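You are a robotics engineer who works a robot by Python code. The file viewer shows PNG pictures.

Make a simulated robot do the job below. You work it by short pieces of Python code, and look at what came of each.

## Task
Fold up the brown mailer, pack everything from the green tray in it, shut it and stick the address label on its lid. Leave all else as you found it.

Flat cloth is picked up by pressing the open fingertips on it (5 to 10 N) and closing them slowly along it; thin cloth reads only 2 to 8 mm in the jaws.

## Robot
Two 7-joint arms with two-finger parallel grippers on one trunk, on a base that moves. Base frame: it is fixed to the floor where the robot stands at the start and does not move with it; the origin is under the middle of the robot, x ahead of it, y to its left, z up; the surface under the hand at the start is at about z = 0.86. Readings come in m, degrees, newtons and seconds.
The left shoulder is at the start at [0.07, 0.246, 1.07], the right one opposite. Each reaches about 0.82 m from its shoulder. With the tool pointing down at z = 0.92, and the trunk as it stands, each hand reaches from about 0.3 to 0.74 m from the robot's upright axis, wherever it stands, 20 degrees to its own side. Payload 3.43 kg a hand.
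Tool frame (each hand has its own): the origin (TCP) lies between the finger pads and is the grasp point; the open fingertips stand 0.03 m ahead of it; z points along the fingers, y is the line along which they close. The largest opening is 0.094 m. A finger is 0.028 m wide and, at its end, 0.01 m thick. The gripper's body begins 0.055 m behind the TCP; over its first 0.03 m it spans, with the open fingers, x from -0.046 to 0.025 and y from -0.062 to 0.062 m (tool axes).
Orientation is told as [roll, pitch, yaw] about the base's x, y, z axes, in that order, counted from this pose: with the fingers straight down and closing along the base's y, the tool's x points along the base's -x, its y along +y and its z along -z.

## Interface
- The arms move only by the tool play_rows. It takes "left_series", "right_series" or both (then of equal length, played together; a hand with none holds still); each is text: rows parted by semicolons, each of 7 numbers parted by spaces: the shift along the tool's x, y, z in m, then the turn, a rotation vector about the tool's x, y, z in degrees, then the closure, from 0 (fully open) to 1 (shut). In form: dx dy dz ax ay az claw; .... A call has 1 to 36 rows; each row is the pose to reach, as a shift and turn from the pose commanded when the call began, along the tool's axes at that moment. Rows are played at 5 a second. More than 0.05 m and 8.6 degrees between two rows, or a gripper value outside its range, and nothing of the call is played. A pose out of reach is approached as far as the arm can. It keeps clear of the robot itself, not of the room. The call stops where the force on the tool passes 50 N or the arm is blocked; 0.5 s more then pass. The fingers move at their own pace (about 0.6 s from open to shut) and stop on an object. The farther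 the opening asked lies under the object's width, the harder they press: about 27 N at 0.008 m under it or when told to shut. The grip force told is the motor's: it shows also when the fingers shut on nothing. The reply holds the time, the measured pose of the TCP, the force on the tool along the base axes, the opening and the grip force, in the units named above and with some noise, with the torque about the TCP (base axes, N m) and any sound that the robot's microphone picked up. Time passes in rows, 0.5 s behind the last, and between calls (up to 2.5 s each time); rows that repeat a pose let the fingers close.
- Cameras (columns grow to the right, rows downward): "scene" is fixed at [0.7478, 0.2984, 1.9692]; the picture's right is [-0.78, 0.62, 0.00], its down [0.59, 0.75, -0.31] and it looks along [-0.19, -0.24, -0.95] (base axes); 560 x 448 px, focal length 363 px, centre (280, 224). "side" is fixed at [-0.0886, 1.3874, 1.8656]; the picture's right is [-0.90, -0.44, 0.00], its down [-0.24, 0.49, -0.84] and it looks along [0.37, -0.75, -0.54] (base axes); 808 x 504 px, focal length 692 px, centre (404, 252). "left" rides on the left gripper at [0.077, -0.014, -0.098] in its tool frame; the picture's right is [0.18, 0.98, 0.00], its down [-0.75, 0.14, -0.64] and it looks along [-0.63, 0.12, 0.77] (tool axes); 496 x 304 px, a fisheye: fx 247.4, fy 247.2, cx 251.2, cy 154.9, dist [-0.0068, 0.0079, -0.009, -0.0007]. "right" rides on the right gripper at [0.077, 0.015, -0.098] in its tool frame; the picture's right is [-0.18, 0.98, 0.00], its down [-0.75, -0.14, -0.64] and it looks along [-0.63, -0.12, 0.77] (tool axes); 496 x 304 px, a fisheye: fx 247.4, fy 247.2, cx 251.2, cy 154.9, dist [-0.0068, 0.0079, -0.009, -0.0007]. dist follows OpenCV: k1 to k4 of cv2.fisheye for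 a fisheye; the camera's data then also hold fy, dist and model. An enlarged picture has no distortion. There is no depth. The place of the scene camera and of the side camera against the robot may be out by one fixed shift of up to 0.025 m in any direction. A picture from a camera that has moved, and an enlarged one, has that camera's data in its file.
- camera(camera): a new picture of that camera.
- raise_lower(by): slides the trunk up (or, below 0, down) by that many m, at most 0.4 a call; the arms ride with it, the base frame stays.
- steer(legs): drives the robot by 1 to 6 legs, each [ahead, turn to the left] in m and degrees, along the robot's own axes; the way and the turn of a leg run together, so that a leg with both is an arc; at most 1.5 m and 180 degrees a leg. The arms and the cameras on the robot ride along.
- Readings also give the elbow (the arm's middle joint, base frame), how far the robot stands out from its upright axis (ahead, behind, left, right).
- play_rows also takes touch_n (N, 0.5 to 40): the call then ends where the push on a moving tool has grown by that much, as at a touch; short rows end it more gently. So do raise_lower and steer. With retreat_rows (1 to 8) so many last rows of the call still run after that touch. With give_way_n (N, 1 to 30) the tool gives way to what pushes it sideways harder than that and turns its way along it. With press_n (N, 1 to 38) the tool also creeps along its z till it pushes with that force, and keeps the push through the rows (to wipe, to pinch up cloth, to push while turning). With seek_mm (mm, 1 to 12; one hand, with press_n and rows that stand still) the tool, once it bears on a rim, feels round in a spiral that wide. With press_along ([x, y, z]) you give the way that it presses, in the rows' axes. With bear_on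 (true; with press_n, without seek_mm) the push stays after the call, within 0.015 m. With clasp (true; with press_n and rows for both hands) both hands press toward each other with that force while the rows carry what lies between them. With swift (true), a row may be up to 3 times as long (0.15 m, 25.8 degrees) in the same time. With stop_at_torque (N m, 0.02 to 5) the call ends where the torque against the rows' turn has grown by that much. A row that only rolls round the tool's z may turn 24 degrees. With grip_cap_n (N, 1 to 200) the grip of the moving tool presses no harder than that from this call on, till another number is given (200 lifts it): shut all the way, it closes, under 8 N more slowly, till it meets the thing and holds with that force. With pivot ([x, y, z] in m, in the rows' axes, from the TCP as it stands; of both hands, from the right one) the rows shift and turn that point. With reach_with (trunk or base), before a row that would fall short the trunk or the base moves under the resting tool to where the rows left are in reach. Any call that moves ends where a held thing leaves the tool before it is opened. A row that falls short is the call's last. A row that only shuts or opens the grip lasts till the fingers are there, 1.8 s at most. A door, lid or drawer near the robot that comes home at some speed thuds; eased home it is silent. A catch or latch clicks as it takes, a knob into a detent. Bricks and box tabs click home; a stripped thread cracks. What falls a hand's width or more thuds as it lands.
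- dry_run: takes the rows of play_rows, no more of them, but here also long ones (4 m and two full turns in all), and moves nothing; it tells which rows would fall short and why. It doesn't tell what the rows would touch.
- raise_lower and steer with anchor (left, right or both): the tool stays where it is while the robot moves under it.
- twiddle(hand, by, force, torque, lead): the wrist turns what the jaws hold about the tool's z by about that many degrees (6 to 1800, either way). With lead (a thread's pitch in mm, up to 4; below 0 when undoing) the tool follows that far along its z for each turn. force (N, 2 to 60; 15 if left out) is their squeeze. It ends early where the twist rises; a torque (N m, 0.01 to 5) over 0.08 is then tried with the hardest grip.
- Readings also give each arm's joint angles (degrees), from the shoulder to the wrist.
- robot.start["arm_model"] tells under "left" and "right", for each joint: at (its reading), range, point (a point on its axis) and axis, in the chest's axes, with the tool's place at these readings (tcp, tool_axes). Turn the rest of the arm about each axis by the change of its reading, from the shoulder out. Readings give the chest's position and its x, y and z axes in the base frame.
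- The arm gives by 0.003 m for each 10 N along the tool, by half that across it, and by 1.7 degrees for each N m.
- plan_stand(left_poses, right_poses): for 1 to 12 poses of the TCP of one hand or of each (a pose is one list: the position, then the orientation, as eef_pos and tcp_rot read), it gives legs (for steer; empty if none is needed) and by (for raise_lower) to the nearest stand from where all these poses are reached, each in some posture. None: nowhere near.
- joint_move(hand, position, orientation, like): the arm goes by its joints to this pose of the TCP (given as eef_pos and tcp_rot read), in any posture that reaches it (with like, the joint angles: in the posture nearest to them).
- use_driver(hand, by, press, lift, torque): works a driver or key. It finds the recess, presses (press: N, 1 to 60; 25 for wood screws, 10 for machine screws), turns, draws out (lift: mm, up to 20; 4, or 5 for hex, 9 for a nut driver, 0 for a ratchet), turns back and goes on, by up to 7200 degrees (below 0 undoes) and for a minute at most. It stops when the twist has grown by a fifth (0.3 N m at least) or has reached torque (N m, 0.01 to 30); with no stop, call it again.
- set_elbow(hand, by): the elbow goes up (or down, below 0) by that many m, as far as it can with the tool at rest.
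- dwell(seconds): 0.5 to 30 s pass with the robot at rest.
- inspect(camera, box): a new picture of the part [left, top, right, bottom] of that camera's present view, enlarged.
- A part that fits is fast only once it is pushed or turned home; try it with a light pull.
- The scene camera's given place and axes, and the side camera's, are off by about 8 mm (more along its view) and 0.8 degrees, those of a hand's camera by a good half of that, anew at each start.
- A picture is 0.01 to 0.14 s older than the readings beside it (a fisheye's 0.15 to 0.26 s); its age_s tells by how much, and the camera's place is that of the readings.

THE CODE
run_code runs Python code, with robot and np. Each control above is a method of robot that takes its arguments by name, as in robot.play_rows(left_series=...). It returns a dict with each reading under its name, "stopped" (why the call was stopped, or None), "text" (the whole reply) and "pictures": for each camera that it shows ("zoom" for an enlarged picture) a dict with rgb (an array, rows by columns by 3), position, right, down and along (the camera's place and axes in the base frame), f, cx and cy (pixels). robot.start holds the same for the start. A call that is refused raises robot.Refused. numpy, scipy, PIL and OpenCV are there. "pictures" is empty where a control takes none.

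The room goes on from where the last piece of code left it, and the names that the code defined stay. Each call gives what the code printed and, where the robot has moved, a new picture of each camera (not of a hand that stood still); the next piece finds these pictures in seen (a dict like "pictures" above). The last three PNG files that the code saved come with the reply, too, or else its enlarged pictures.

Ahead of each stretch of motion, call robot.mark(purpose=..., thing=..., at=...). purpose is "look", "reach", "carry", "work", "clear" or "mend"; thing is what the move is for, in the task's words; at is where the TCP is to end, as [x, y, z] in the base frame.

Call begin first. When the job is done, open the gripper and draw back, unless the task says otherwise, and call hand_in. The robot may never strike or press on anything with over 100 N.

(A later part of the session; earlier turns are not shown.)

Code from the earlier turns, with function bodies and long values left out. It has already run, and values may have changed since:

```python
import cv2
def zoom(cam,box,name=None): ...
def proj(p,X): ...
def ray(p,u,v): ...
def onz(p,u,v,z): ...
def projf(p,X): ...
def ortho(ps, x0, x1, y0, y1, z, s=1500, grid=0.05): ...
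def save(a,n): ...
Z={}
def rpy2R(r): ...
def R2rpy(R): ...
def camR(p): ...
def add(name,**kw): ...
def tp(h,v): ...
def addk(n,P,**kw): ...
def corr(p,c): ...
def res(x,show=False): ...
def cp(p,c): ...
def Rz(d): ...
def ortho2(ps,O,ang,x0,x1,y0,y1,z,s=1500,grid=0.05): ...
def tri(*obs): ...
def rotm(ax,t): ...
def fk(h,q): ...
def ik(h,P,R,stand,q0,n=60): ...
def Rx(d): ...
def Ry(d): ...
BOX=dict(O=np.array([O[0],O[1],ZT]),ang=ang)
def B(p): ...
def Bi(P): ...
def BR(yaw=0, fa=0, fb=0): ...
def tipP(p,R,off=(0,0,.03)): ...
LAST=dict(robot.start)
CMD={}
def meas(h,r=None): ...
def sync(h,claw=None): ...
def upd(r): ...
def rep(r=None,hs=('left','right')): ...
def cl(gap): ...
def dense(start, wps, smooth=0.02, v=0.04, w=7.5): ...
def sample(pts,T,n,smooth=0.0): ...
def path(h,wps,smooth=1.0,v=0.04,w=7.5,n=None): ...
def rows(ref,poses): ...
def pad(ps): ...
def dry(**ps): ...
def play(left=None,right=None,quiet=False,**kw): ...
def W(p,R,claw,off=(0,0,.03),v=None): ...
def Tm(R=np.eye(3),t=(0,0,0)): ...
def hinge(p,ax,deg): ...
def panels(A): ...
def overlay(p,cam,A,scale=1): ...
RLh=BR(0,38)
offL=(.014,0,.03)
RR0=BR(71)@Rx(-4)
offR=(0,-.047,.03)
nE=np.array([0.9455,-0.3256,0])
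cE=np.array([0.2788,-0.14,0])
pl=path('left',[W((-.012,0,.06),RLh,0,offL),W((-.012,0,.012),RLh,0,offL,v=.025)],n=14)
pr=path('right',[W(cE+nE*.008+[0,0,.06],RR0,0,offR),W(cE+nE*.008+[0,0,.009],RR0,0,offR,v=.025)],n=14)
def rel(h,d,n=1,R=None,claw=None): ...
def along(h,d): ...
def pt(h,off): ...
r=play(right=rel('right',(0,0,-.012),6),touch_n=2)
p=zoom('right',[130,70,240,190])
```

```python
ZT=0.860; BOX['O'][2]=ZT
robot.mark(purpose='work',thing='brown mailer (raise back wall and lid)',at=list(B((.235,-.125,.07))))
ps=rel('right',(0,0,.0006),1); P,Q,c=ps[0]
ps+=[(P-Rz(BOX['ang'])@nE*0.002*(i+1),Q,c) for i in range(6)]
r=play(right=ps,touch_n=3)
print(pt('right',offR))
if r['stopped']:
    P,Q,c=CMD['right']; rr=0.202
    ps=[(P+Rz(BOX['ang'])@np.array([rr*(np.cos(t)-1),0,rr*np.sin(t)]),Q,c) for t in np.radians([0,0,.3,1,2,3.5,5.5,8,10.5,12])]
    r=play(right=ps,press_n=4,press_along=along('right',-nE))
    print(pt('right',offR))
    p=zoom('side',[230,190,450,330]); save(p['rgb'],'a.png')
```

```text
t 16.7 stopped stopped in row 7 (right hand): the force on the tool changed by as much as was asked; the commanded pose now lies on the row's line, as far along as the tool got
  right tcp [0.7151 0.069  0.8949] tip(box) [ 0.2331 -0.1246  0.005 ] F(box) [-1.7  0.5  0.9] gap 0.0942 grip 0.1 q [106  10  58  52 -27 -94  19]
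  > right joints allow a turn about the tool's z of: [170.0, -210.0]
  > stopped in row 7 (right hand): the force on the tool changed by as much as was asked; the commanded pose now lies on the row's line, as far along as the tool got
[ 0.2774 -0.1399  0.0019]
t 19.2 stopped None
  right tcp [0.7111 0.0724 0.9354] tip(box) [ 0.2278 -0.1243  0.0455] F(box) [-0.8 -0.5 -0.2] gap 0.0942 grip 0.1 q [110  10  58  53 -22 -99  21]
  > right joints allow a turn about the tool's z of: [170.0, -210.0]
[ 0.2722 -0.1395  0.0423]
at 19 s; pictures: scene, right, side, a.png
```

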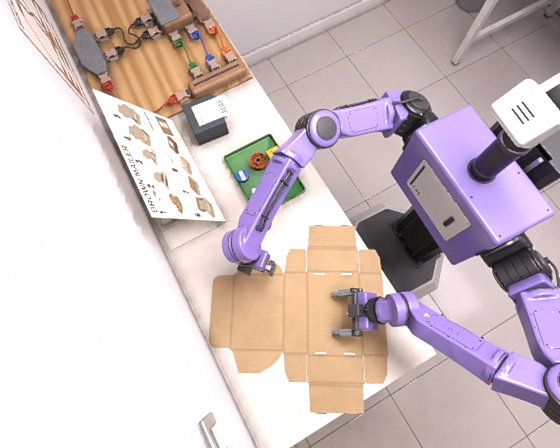

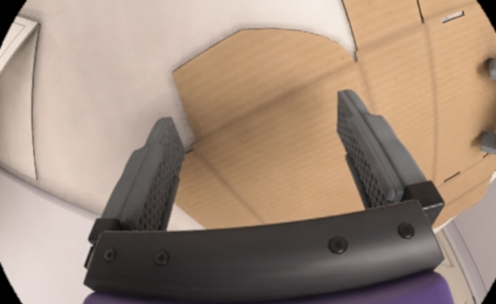

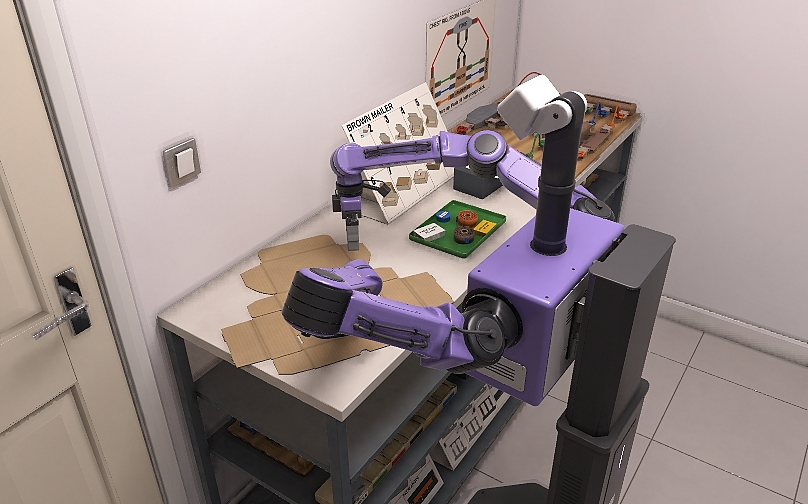

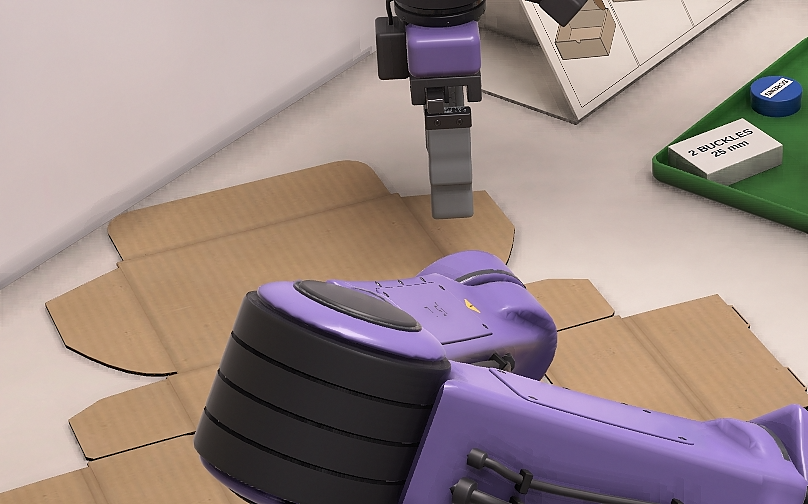

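```python
print(r['text'])
p=zoom('right',[120,0,420,230]); save(overlay(p,'right',{},2),'a.png')
p=zoom('side',[230,215,390,315]); save(overlay(p,'side',{},1.5),'b.png')
p=zoom('left',[60,120,300,200]); save(overlay(p,'left',{},2),'c.png')
```

```text
time: 19.2
left_eef_pos: [0.5947, 0.3268, 0.8954]
left_tcp_rot: [0.0, -38.7, -38.6]
left_ft_force: [-0.1, 1.2, 11.9]
left_still pressing with: 12
left_wrist_torque: [-0.03, -0.05, -0.07]
left_finger_gap: 0.0942
left_grasp_force: 0.1
left_joint angles: [139.0, 47.7, 34.2, 134.8, -109.7, -40.7, 81.1]
left_elbow: [0.4144, 0.6796, 1.212]
right_eef_pos: [0.7111, 0.0724, 0.9354]
right_tcp_rot: [3.9, -0.3, 32.5]
right_ft_force: [-0.9, 0.1, -0.2]
right_wrist_torque: [0.01, 0.01, -0.01]
right_finger_gap: 0.0942
right_grasp_force: 0.1
right_joint angles: [110.4, 9.8, 58.1, 52.7, -22.5, -98.6, 21.4]
right_elbow: [0.403, -0.0503, 1.1551]
right joints allow a turn about the tool's z of: [170.0, -210.0]
trunk travel left (down, up): [-0.651, 0.189]
robot x, y, heading: [0.1156, 0.277, -10.4]
stands out: [0.693, 0.272, 0.526, 0.351]
chest position: [0.111, 0.2771, 1.072]
chest axes: [[0.9835, -0.1809, 0.001], [0.1809, 0.9835, 0.0], [-0.001, 0.0002, 1.0]]
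at 19 s; pictures: a.png, b.png, c.png
```

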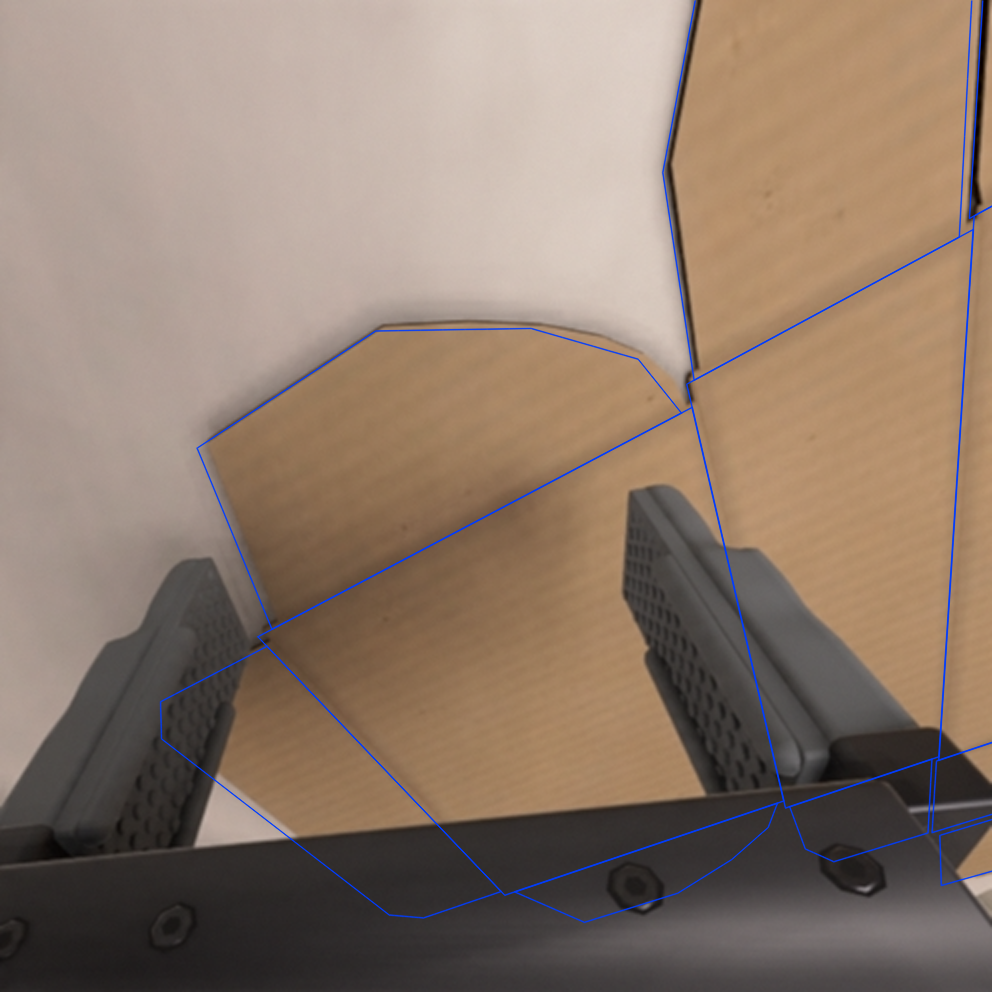

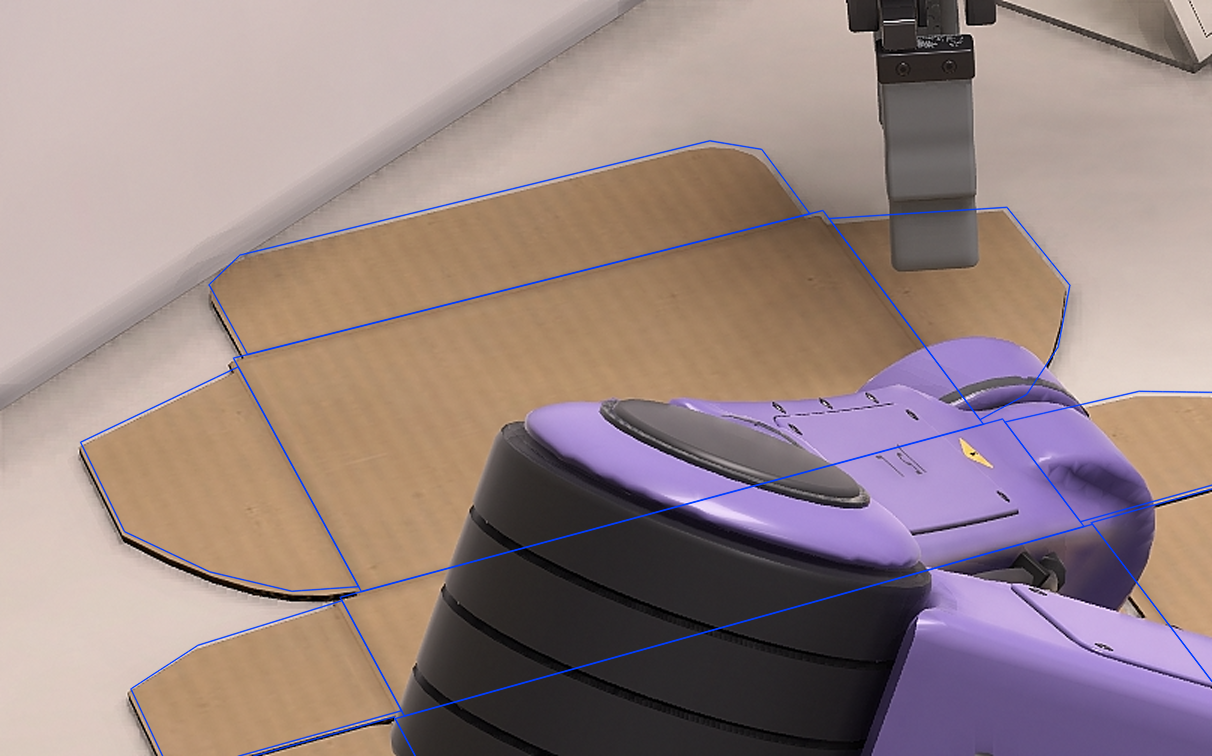

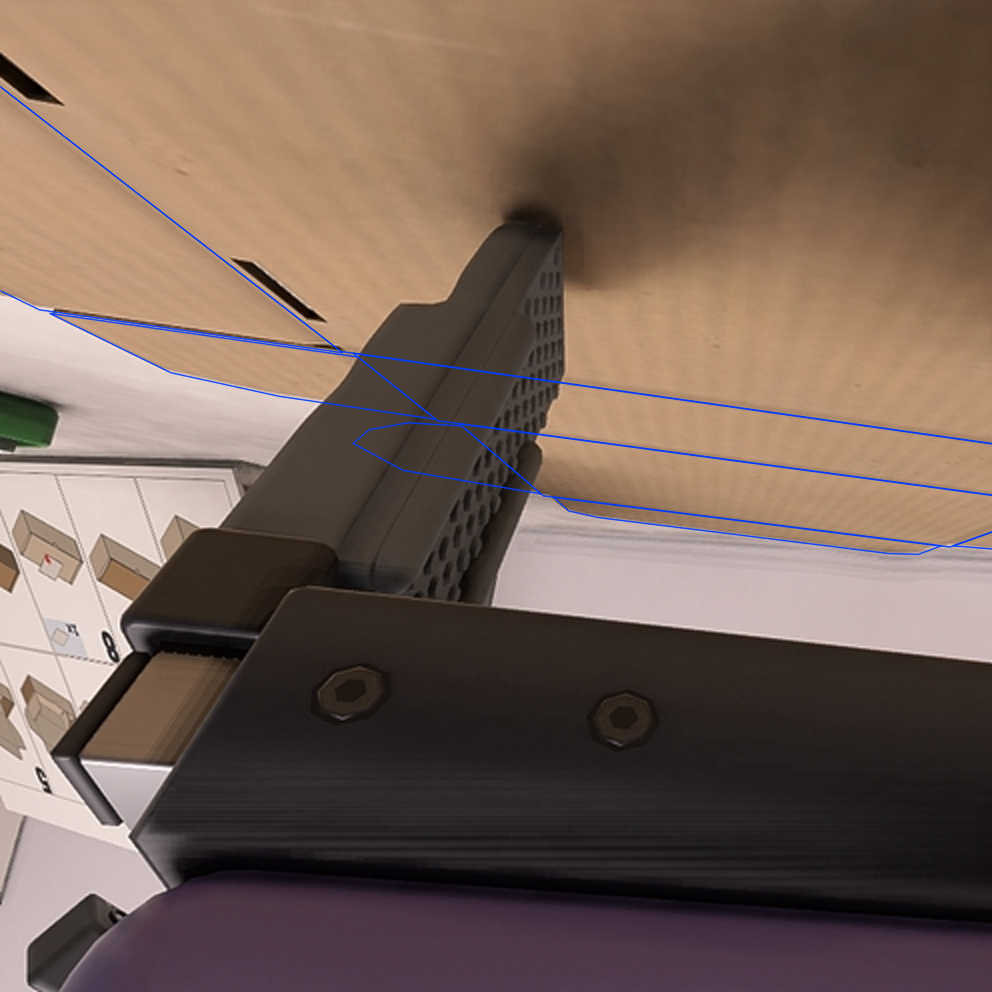

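```python
robot.mark(purpose='mend',thing='brown mailer (edge of the lid flap)',at=list(tipP((.2755,-.1393,0),RR0,offR)))
c0=np.array([0.2773,-0.1399,0])
ps=path('right',[W(c0+nE*.005+[0,0,.015],RR0,0,offR,v=.015),W(c0+nE*.005+[0,0,-.0003],RR0,0,offR,v=.006)],smooth=.5)
ps+=[W(c0+nE*d+[0,0,-.0003],RR0,0,offR) for d in (.004,.001,-.001,-.0018,-.0018,-.0018)]
r=play(right=ps); print(pt('right',offR),Bi(CMD['right'][0]+CMD['right'][1]@offR),r['left_ft_force'])
p=zoom('right',[130,70,240,190]); save(overlay(p,'right',{},2),'a.png')
```

```text
t 21.5 stopped None
  right tcp [0.7147 0.0684 0.8944] tip(box) [ 0.2331 -0.1256  0.0045] F(box) [ 2.4 -0.6  0.4] gap 0.0942 grip 0.1 q [107   9  56  51 -25 -94  19]
  > right joints allow a turn about the tool's z of: [170.0, -210.0]
[ 0.2774 -0.1409  0.0014] [ 0.2756 -0.1393 -0.0003] [1.2, 2.5, 12.4]
at 22 s; pictures: scene, right, side, a.png
```

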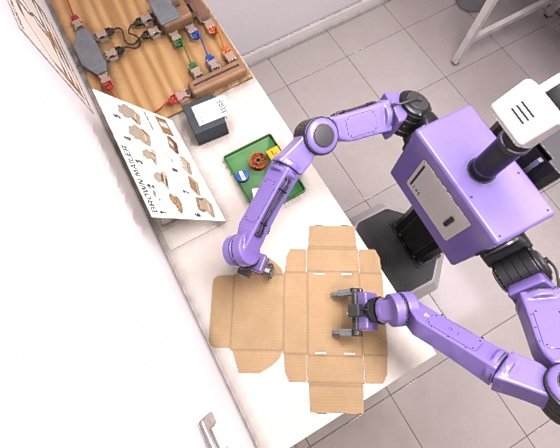

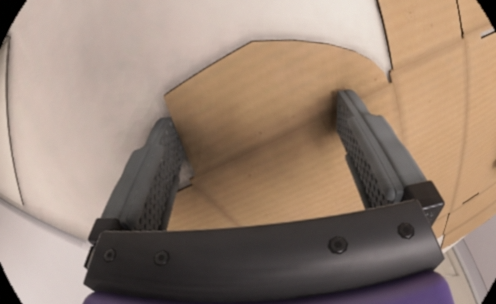

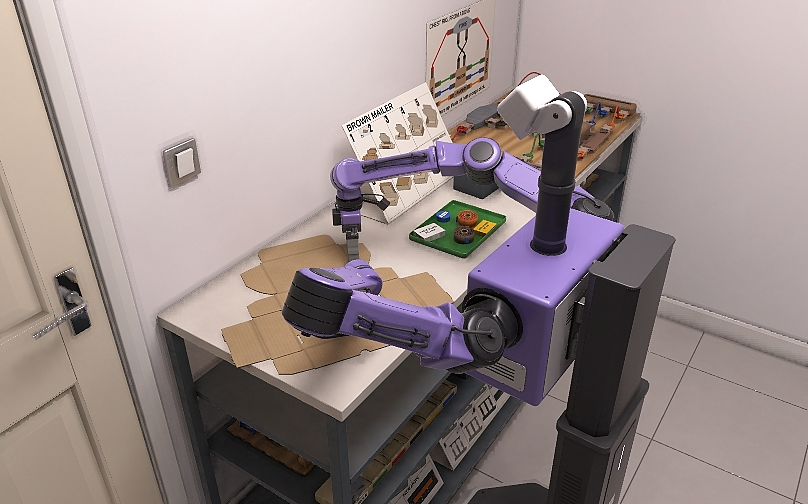

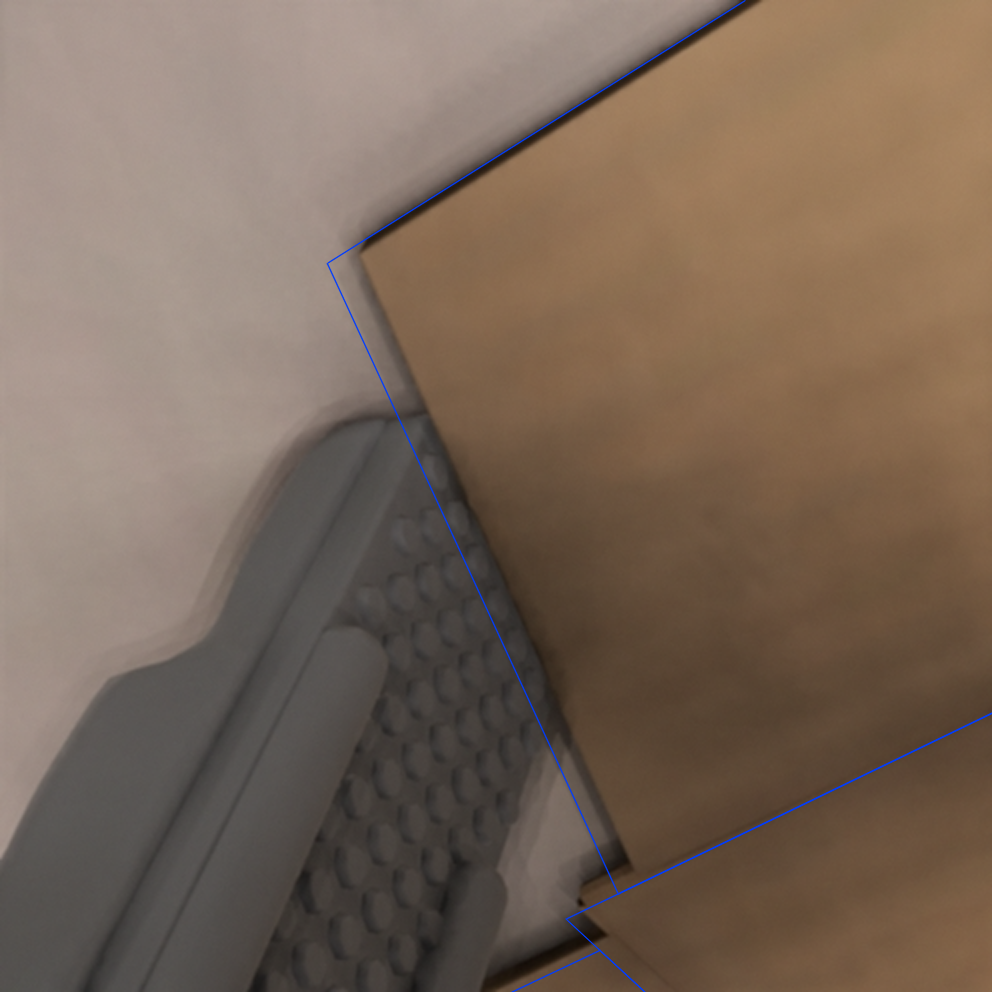

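```python
RB=Rz(BOX['ang'])
x0b=RB.T@RR0[:,0]
def lidR(th):
    x=Ry(-th)@x0b
    z=RB.T@RR0[:,2]; z=z-x*(x@z); z/=np.linalg.norm(z)
    return RB@np.stack([x,np.cross(z,x),z],1)
cs=Bi(CMD['right'][0]+CMD['right'][1]@offR); r0=cs[0]-0.077
ps=[W(cs+[0,0,-.0016],RR0,0,offR)]*2+[W(cs+[-.001,0,-.0016],RR0,0,offR)]
for th in [0.6,1.8,4,7,11,16,22,28,34,40,46,52,58,64,70]:
    t=np.radians(th); rr=r0-.001-min(0.0227*(1.52*t)**2,0.0025)
    drop=max(0,th-44)/26*0.016
    ps.append(W((0.077+rr*np.cos(t),cs[1],cs[2]-.0016+rr*np.sin(t)-drop),lidR(th+min(th,6)),0,offR))
robot.mark(purpose='work',thing='brown mailer (raise back wall and lid)',at=list(ps[-1][0]))
d=robot.dry_run(right_series=rows(CMD['right'],ps)); print(d['text'])
if 'every row' in d['text']:
    r=play(right=ps+[ps[-1]]*0); print(pt('right',offR),r['left_ft_force'])
    p=zoom('side',[230,130,450,330]); save(p['rgb'],'a.png')
```

```text
every row is in reach
t 26.5 stopped None
  right tcp [0.5967 0.1376 1.0572] tip(box) [ 0.0983 -0.1358  0.1688] F(box) [ 0.1 -0.2  0.5] gap 0.0942 grip 0.1 q [131  31  67  95 -28 -82  21]
  > right joints allow a turn about the tool's z of: [210.0, -250.0]
[ 0.1451 -0.1388  0.1656] [-0.8, 3.0, 13.5]
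at 26 s; pictures: scene, right, side, a.png
```

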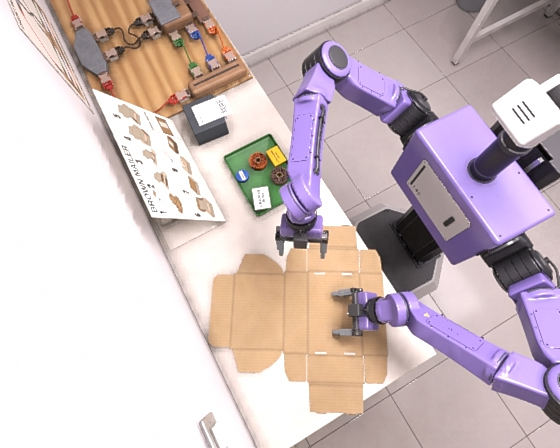

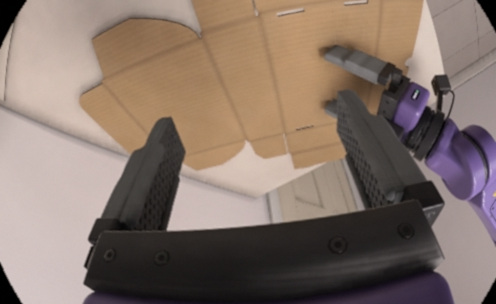

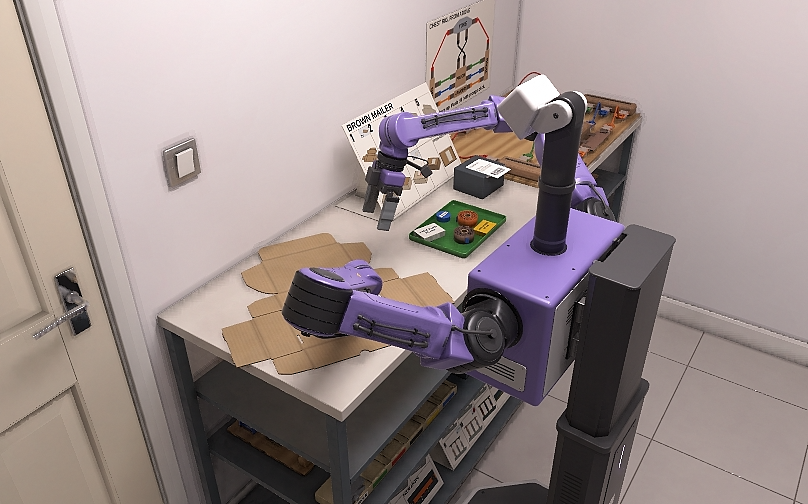

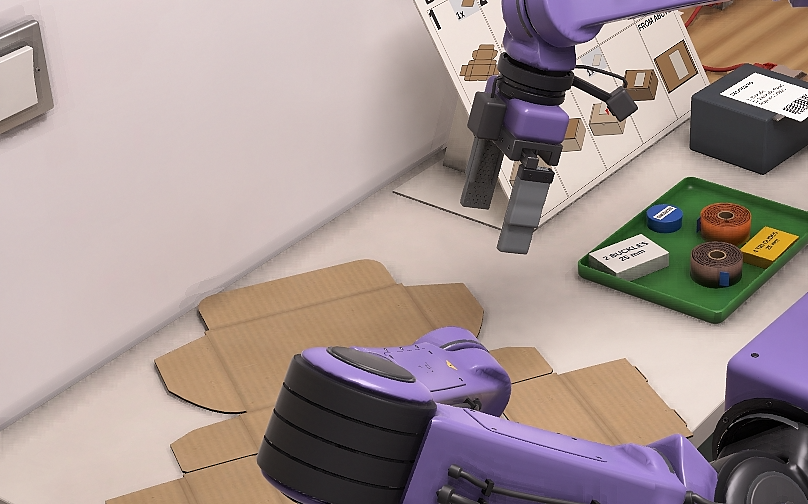

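```python
p=zoom('side',[230,215,390,315]); save(overlay(p,'side',{},1.5),'a.png')
p=zoom('left',[150,110,380,200]); save(overlay(p,'left',{},2.5),'b.png')
p=zoom('right',[60,0,300,180]); save(overlay(p,'right',{},2.5),'c.png')
```

```text
at 26 s; pictures: a.png, b.png, c.png
```

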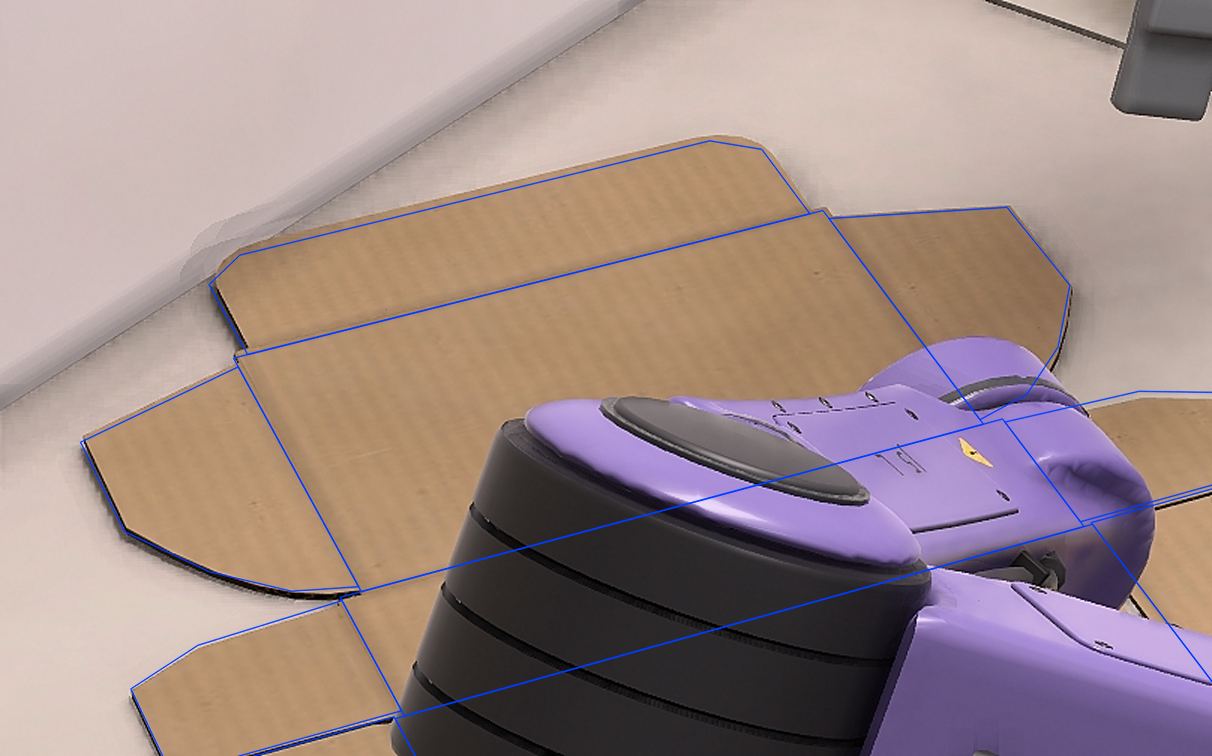

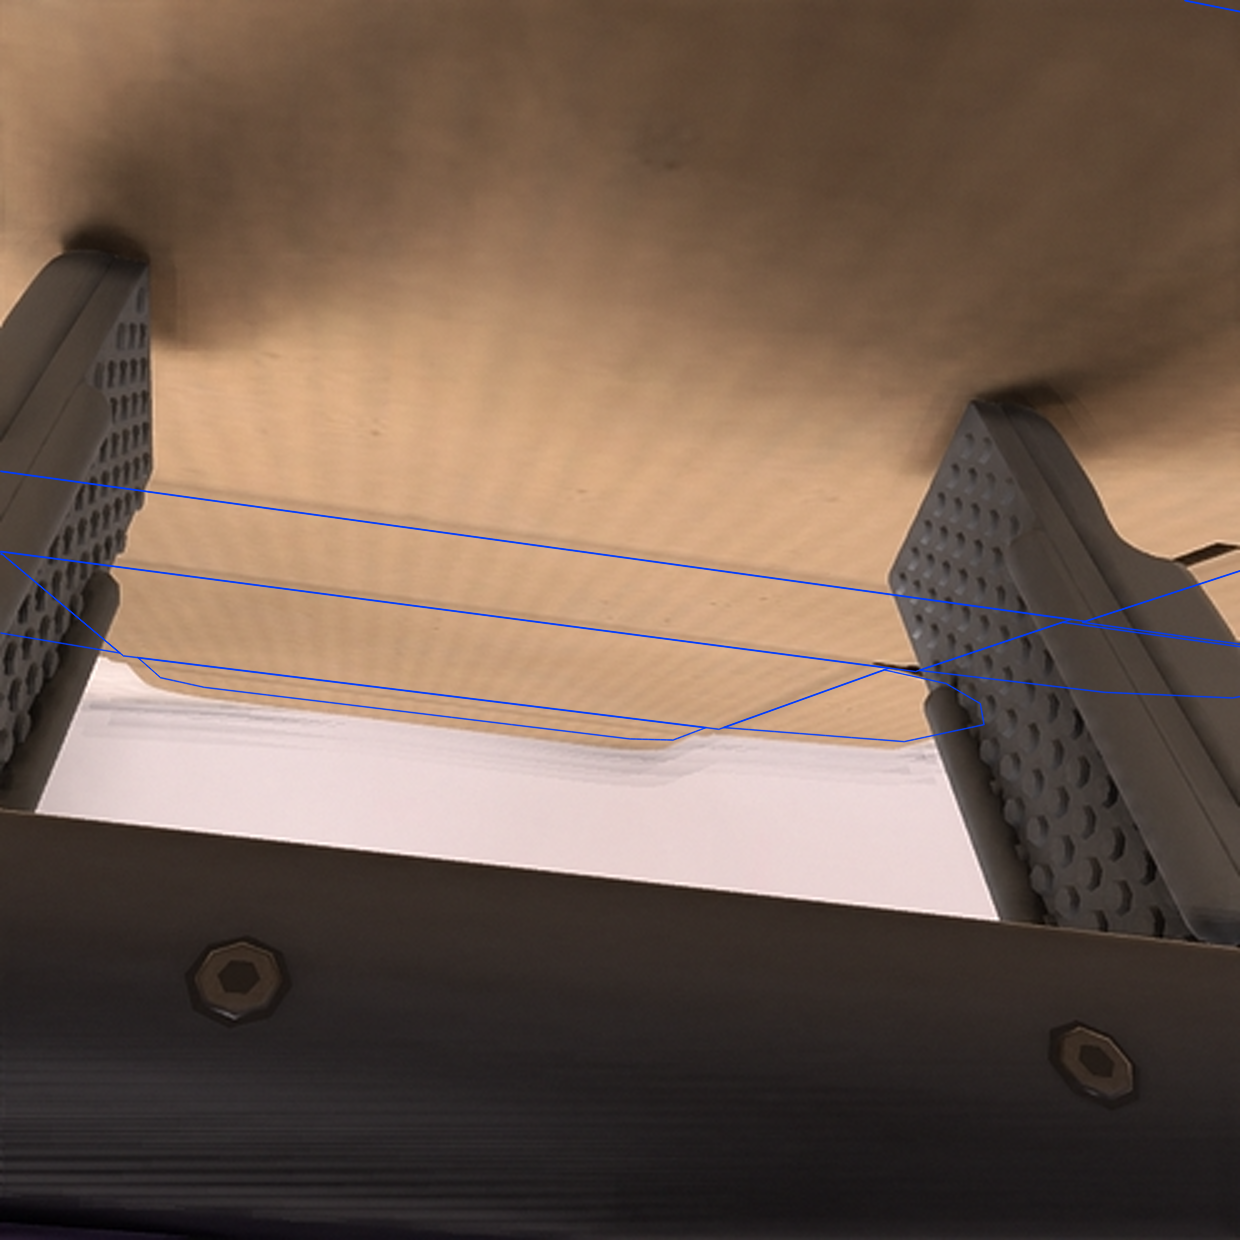

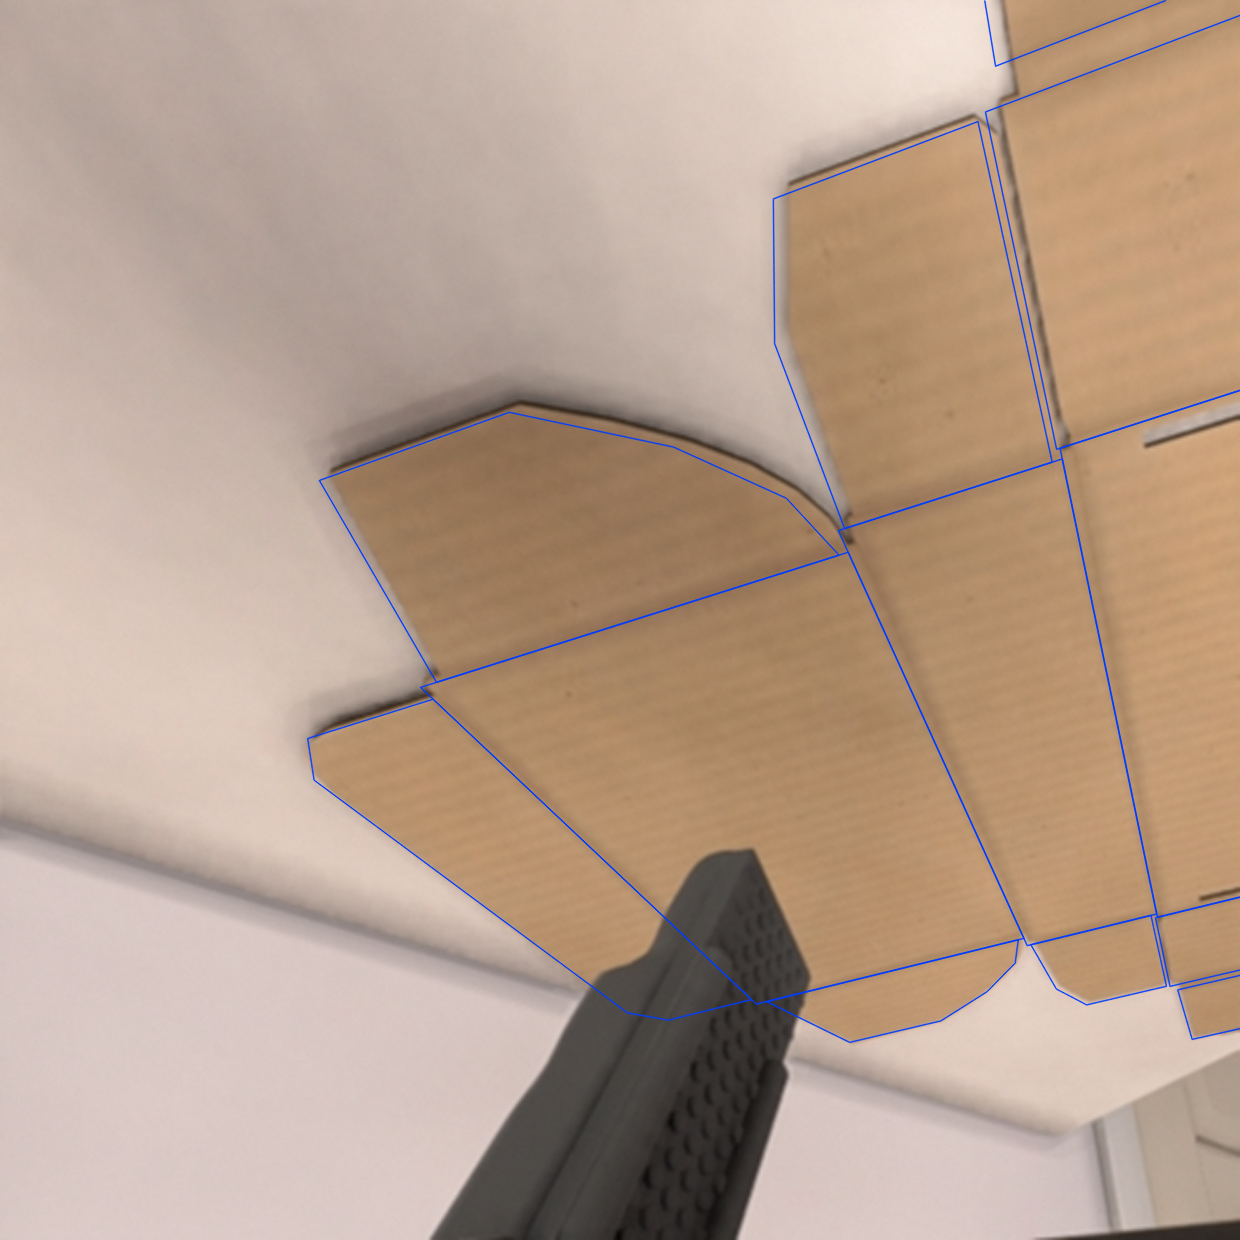

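```python
def stand():
    c=LAST['chest position']; ax=LAST['chest axes'][0]
    return (c[0],c[1],np.degrees(np.arctan2(ax[1],ax[0])) if ax[1]<0 else -np.degrees(np.arctan2(ax[1],ax[0])),c[2])
def iktrack(h,poses,q=None,every=1):
    q=np.array(LAST[h+'_joint angles']) if q is None else q; st_=stand()
    for i,(P,R,c) in enumerate(poses):
        q,e=ik(h,P,R,st_,q)
        if i%every==0 or i==len(poses)-1 or e>.002:
            pts=fk(h,q)[2]; Rs=Rz(st_[2]); w=lambda p:(Rs@p+[st_[0],st_[1],st_[3]])
            print(i,q.round(0).astype(int),'err %.4f'%e,'elbow',Bi(w(pts[3])).round(2),'wrist',Bi(w(pts[5])).round(2))
    return q
print(stand())
def flapgrip(K,lid,phi,gap=0.0,a=0.24,depth=0.036):
    M=panels(dict(K=K,lid=lid,dR=phi))['dR'][0]
    Rl=np.array([[-1,0,0],[0,0,1],[0,1,0.]]).T   # tool x=-a, y=up, z=+b
    Rl=np.stack([[-1,0,0],[0,0,1],[0,1,0.]],1)
    p=(M@[a,-0.168+depth-0.03,0.0015,1])[:3]
    return (B(p),RB@M[:3,:3]@Rl,cl(gap))
print(np.linalg.det(flapgrip(0,0,40)[1]), np.abs(flapgrip(0,0,40)[1]-BR(0,0,50)).max())
g=.05; o=(0,-g/2,.03)
wp=[W((.24,-.176,.04),BR(0,0,12),cl(g),o),W((.24,-.176,.001),BR(0,0,12),cl(g),o),flapgrip(0,0,40)]+[flapgrip(*x) for x in [(20,0,40),(45,0,35),(70,-3,25),(95,-10,15),(115,-16,8),(130,-20,5)]]
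ps=path('right',wp); print(len(ps)); q=iktrack('right',ps,every=3); d=dry(right=ps)
```

```text
(0.1106, 0.277, np.float64(-10.427837086021851), 1.071)
0.9999999999999998 0.0
34
0 [131  31  64  95 -28 -80  26] err 0.0000 elbow [ 0.05 -0.54  0.37] wrist [ 0.12 -0.21  0.37]
3 [131  28  57  91 -29 -76  41] err 0.0000 elbow [ 0.05 -0.53  0.37] wrist [ 0.15 -0.21  0.34]
6 [129  25  51  85 -27 -73  55] err 0.0000 elbow [ 0.05 -0.51  0.37] wrist [ 0.18 -0.2   0.31]
9 [126  21  45  77 -23 -72  70] err 0.0000 elbow [ 0.06 -0.48  0.36] wrist [ 0.22 -0.2   0.28]
12 [120  20  42  74 -23 -64  75] err 0.0000 elbow [ 0.07 -0.48  0.33] wrist [ 0.24 -0.21  0.23]
15 [116  34  48  85 -29 -43  61] err 0.0001 elbow [ 0.09 -0.54  0.31] wrist [ 0.24 -0.26  0.19]
18 [116  43  51  95 -37 -25  50] err 0.0001 elbow [ 0.08 -0.58  0.29] wrist [ 0.22 -0.29  0.18]
21 [144  26  24 112 -55   8  58] err 0.0001 elbow [ 0.02 -0.54  0.41] wrist [ 0.14 -0.3   0.21]
24 [158   5  13 125 -47  42  36] err 0.0000 elbow [-0.06 -0.48  0.47] wrist [ 0.08 -0.31  0.21]
27 [161  -1  12 135 -52  68  11] err 0.0000 elbow [-0.09 -0.46  0.47] wrist [ 0.04 -0.33  0.19]
30 [159  -4  13 140 -63  88 -15] err 0.0000 elbow [-0.09 -0.44  0.47] wrist [ 0.01 -0.35  0.16]
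33 [155  -8  16 144 -71 101 -44] err 0.0000 elbow [-0.08 -0.41  0.46] wrist [-0.02 -0.35  0.14]
dry n 34 every row is in reach
at 26 s; pictures: scene, side
```

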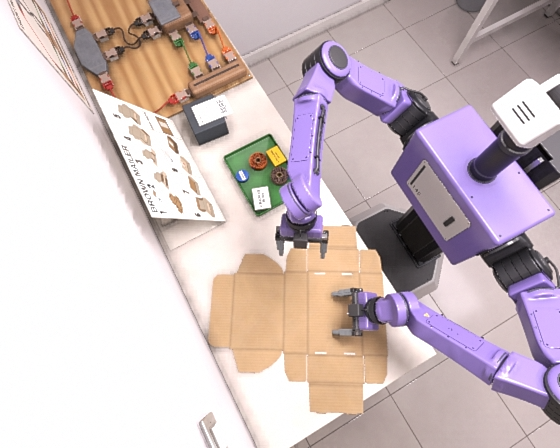

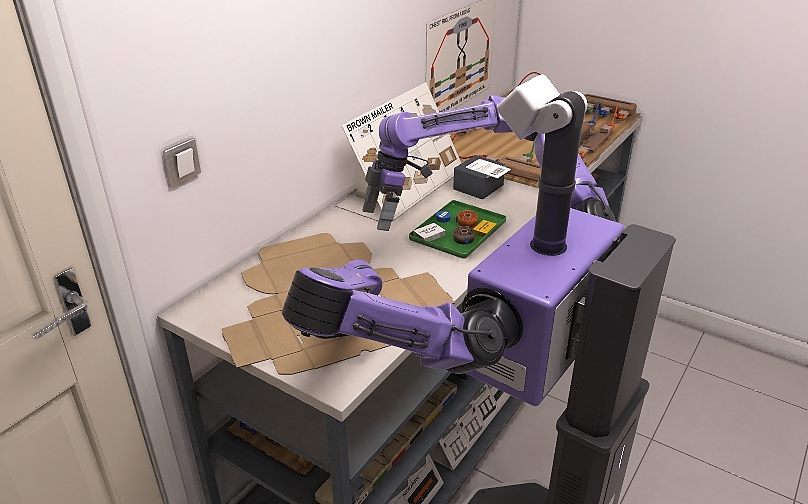

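```python
g=.05; o=(0,-g/2,.03)
ps=path('right',[W((.245,-.175,.03),BR(0,0,14),cl(g),o),W((.245,-.175,.0008),BR(0,0,14),cl(g),o,v=.012)],smooth=1.)
robot.mark(purpose='mend',thing='brown mailer (side flap of the lid)',at=list(ps[-1][0]))
r=play(right=ps); print(pt('right',o),Bi(CMD['right'][0]+CMD['right'][1]@o))
p=zoom('right',[150,20,330,170]); save(overlay(p,'right',dict(lid=1.5),2),'a.png')
```

```text
t 29.9 stopped None
  right tcp [0.7034 0.037  0.8978] tip(box) [ 0.2457 -0.1504  0.0087] F(box) [0.3 0.3 3. ] gap 0.0501 grip 0.1 q [119  19  42  72 -22 -66  75]
  > right joints allow a turn about the tool's z of: [130.0, -270.0]
[ 0.2457 -0.1747  0.0027] [ 0.245  -0.175   0.0008]
at 30 s; pictures: scene, right, side, a.png
```

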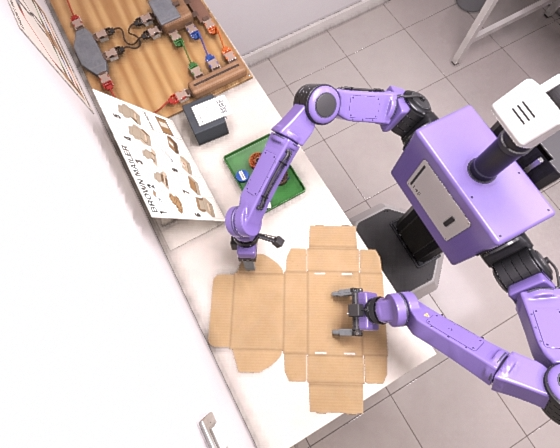

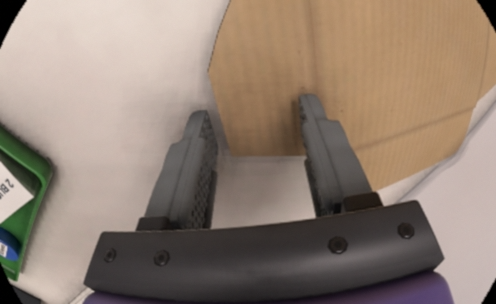

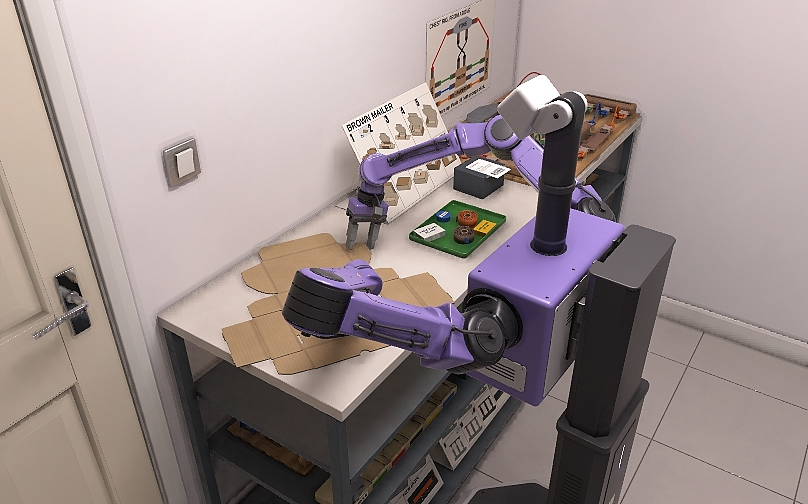

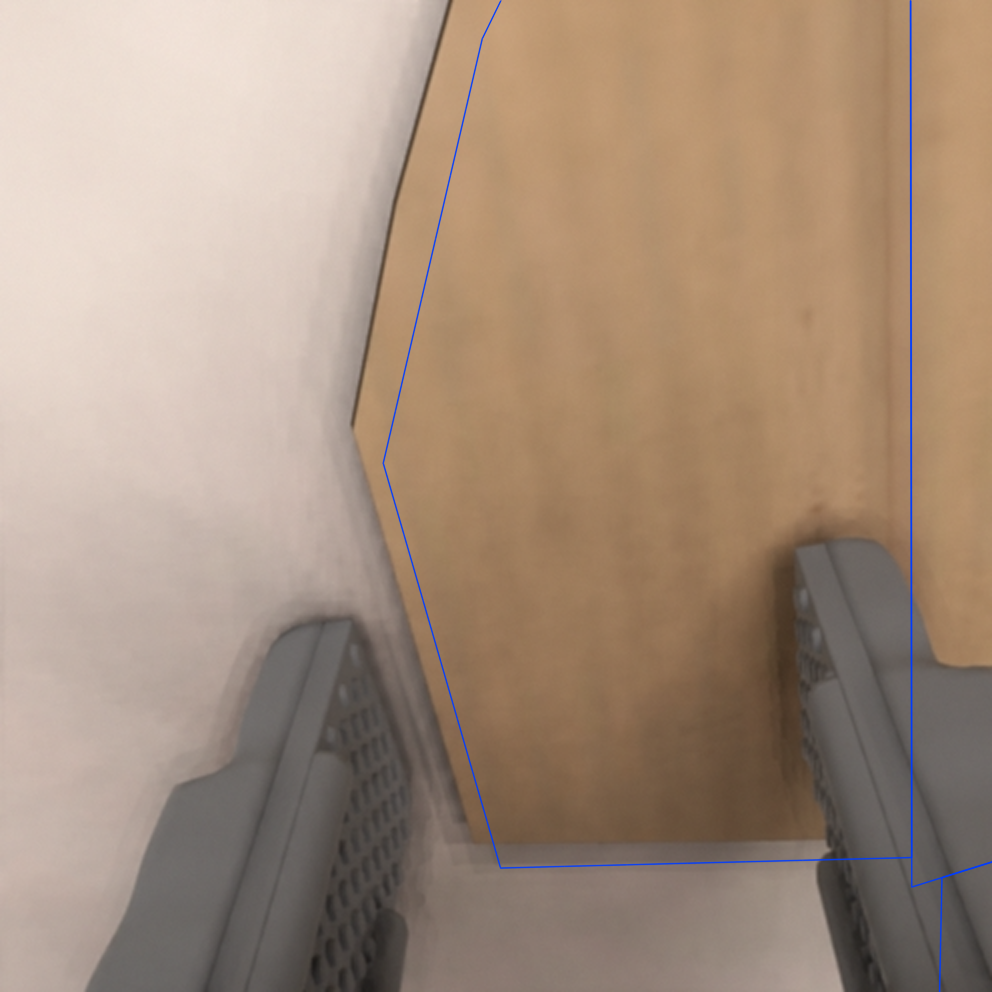

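```python
o=(0,-.047,.03); hb=-0.1105; A0=.245
ps=path('right',[W((A0,-.1765,.003),BR(0,0,9),cl(.072),(0,-.036,.03),v=.005),W((A0,-.176,-.0003),BR(0,0,4.5),0,o,v=.005)],smooth=0,n=4)
ps+=[W((A0,b,-.0003),BR(0,0,4.5),0,o) for b in (-.173,-.169,-.166)]
for phi,fb,s,pre in [(2,4.5,.0015,.0045),(5,6,.0015,.0045),(10,9,.0015,.0045),(15,13,.002,.0045),(20,18,.0025,.0045),(25,24,.004,.004),(30,30,.007,.003),(34,36,.011,.002),(38,42,.016,.001)]:
    f=np.radians(phi); R=BR(0,0,fb)
    c=np.array([A0,hb-(0.06-pre)*np.cos(f)-.0015*np.sin(f),.003+(0.06-pre)*np.sin(f)-.0015*np.cos(f)])
    ps.append(W(c+s*(RB.T@R[:,2]),R,0,o))
robot.mark(purpose='work',thing='brown mailer (lift the lid by its side flap)',at=list(ps[-1][0]))
r=play(right=ps+[ps[-1]]*1); print(pt('right',o),r['left_ft_force'])
p=zoom('right',[60,0,360,220]); save(overlay(p,'right',dict(dR=38),2),'a.png')
```

```text
t 33.9 stopped None
  right tcp [0.7187 0.0559 0.9401] tip(box) [ 0.246  -0.1134  0.0576] F(box) [ 1.8 -3.5 -1.8] gap 0.094 grip 0.8 q [117  34  52  82 -25 -44  60]
  > right joints allow a turn about the tool's z of: [160.0, -260.0]
[ 0.2459 -0.1486  0.0265] [1.2, 4.4, 11.4]
at 34 s; pictures: scene, right, side, a.png
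```

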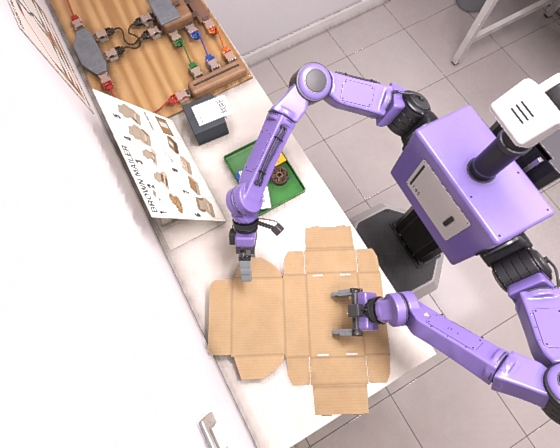

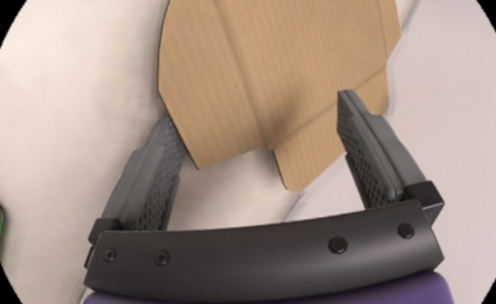

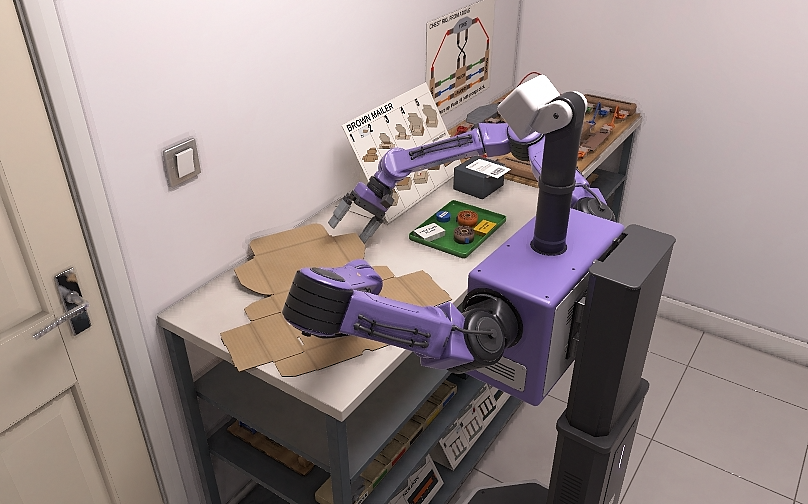

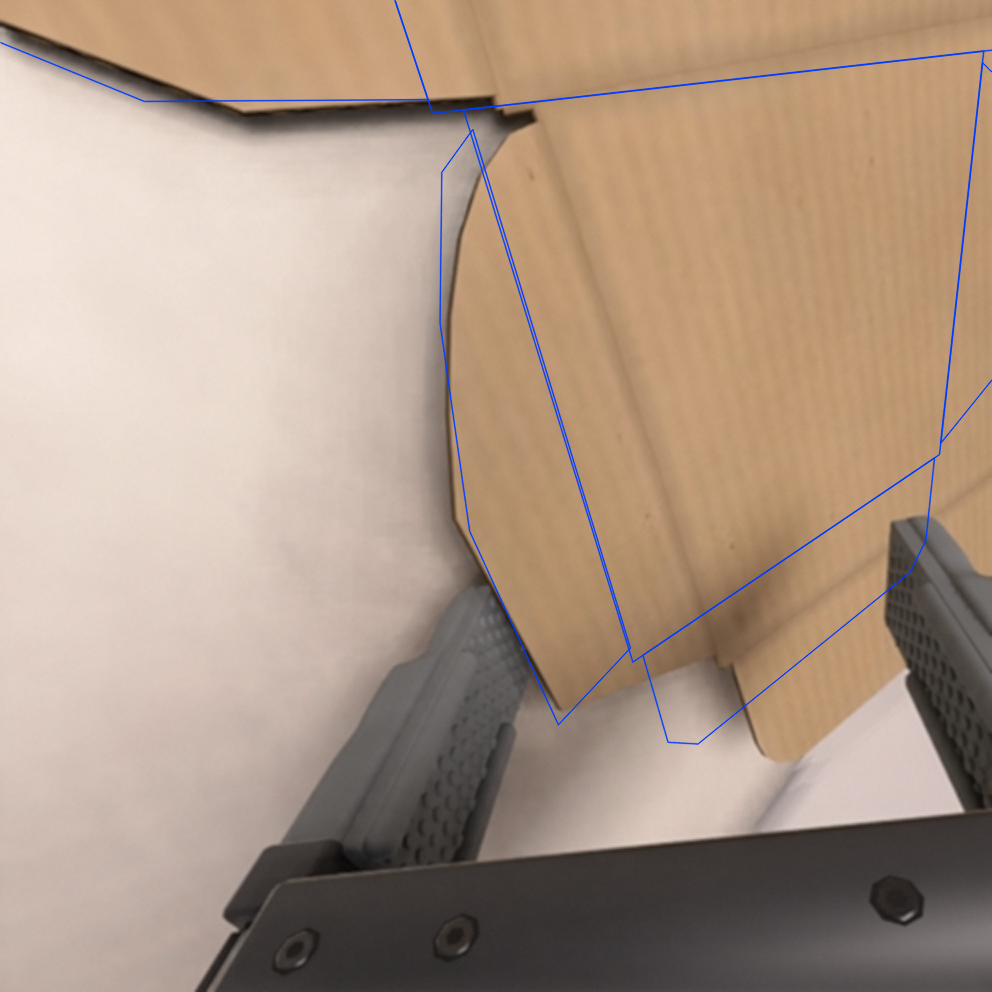

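```python
Z['a']=zoom('scene',[195,215,400,425]); Z['b']=zoom('side',[210,200,460,385])
save(cv2.resize(Z['a']['rgb'],None,fx=2,fy=2,interpolation=cv2.INTER_CUBIC),'a.png'); save(cv2.resize(Z['b']['rgb'],None,fx=1.5,fy=1.5,interpolation=cv2.INTER_CUBIC),'b.png'); Z['r']=p
```

```text
at 34 s; pictures: a.png, b.png
```

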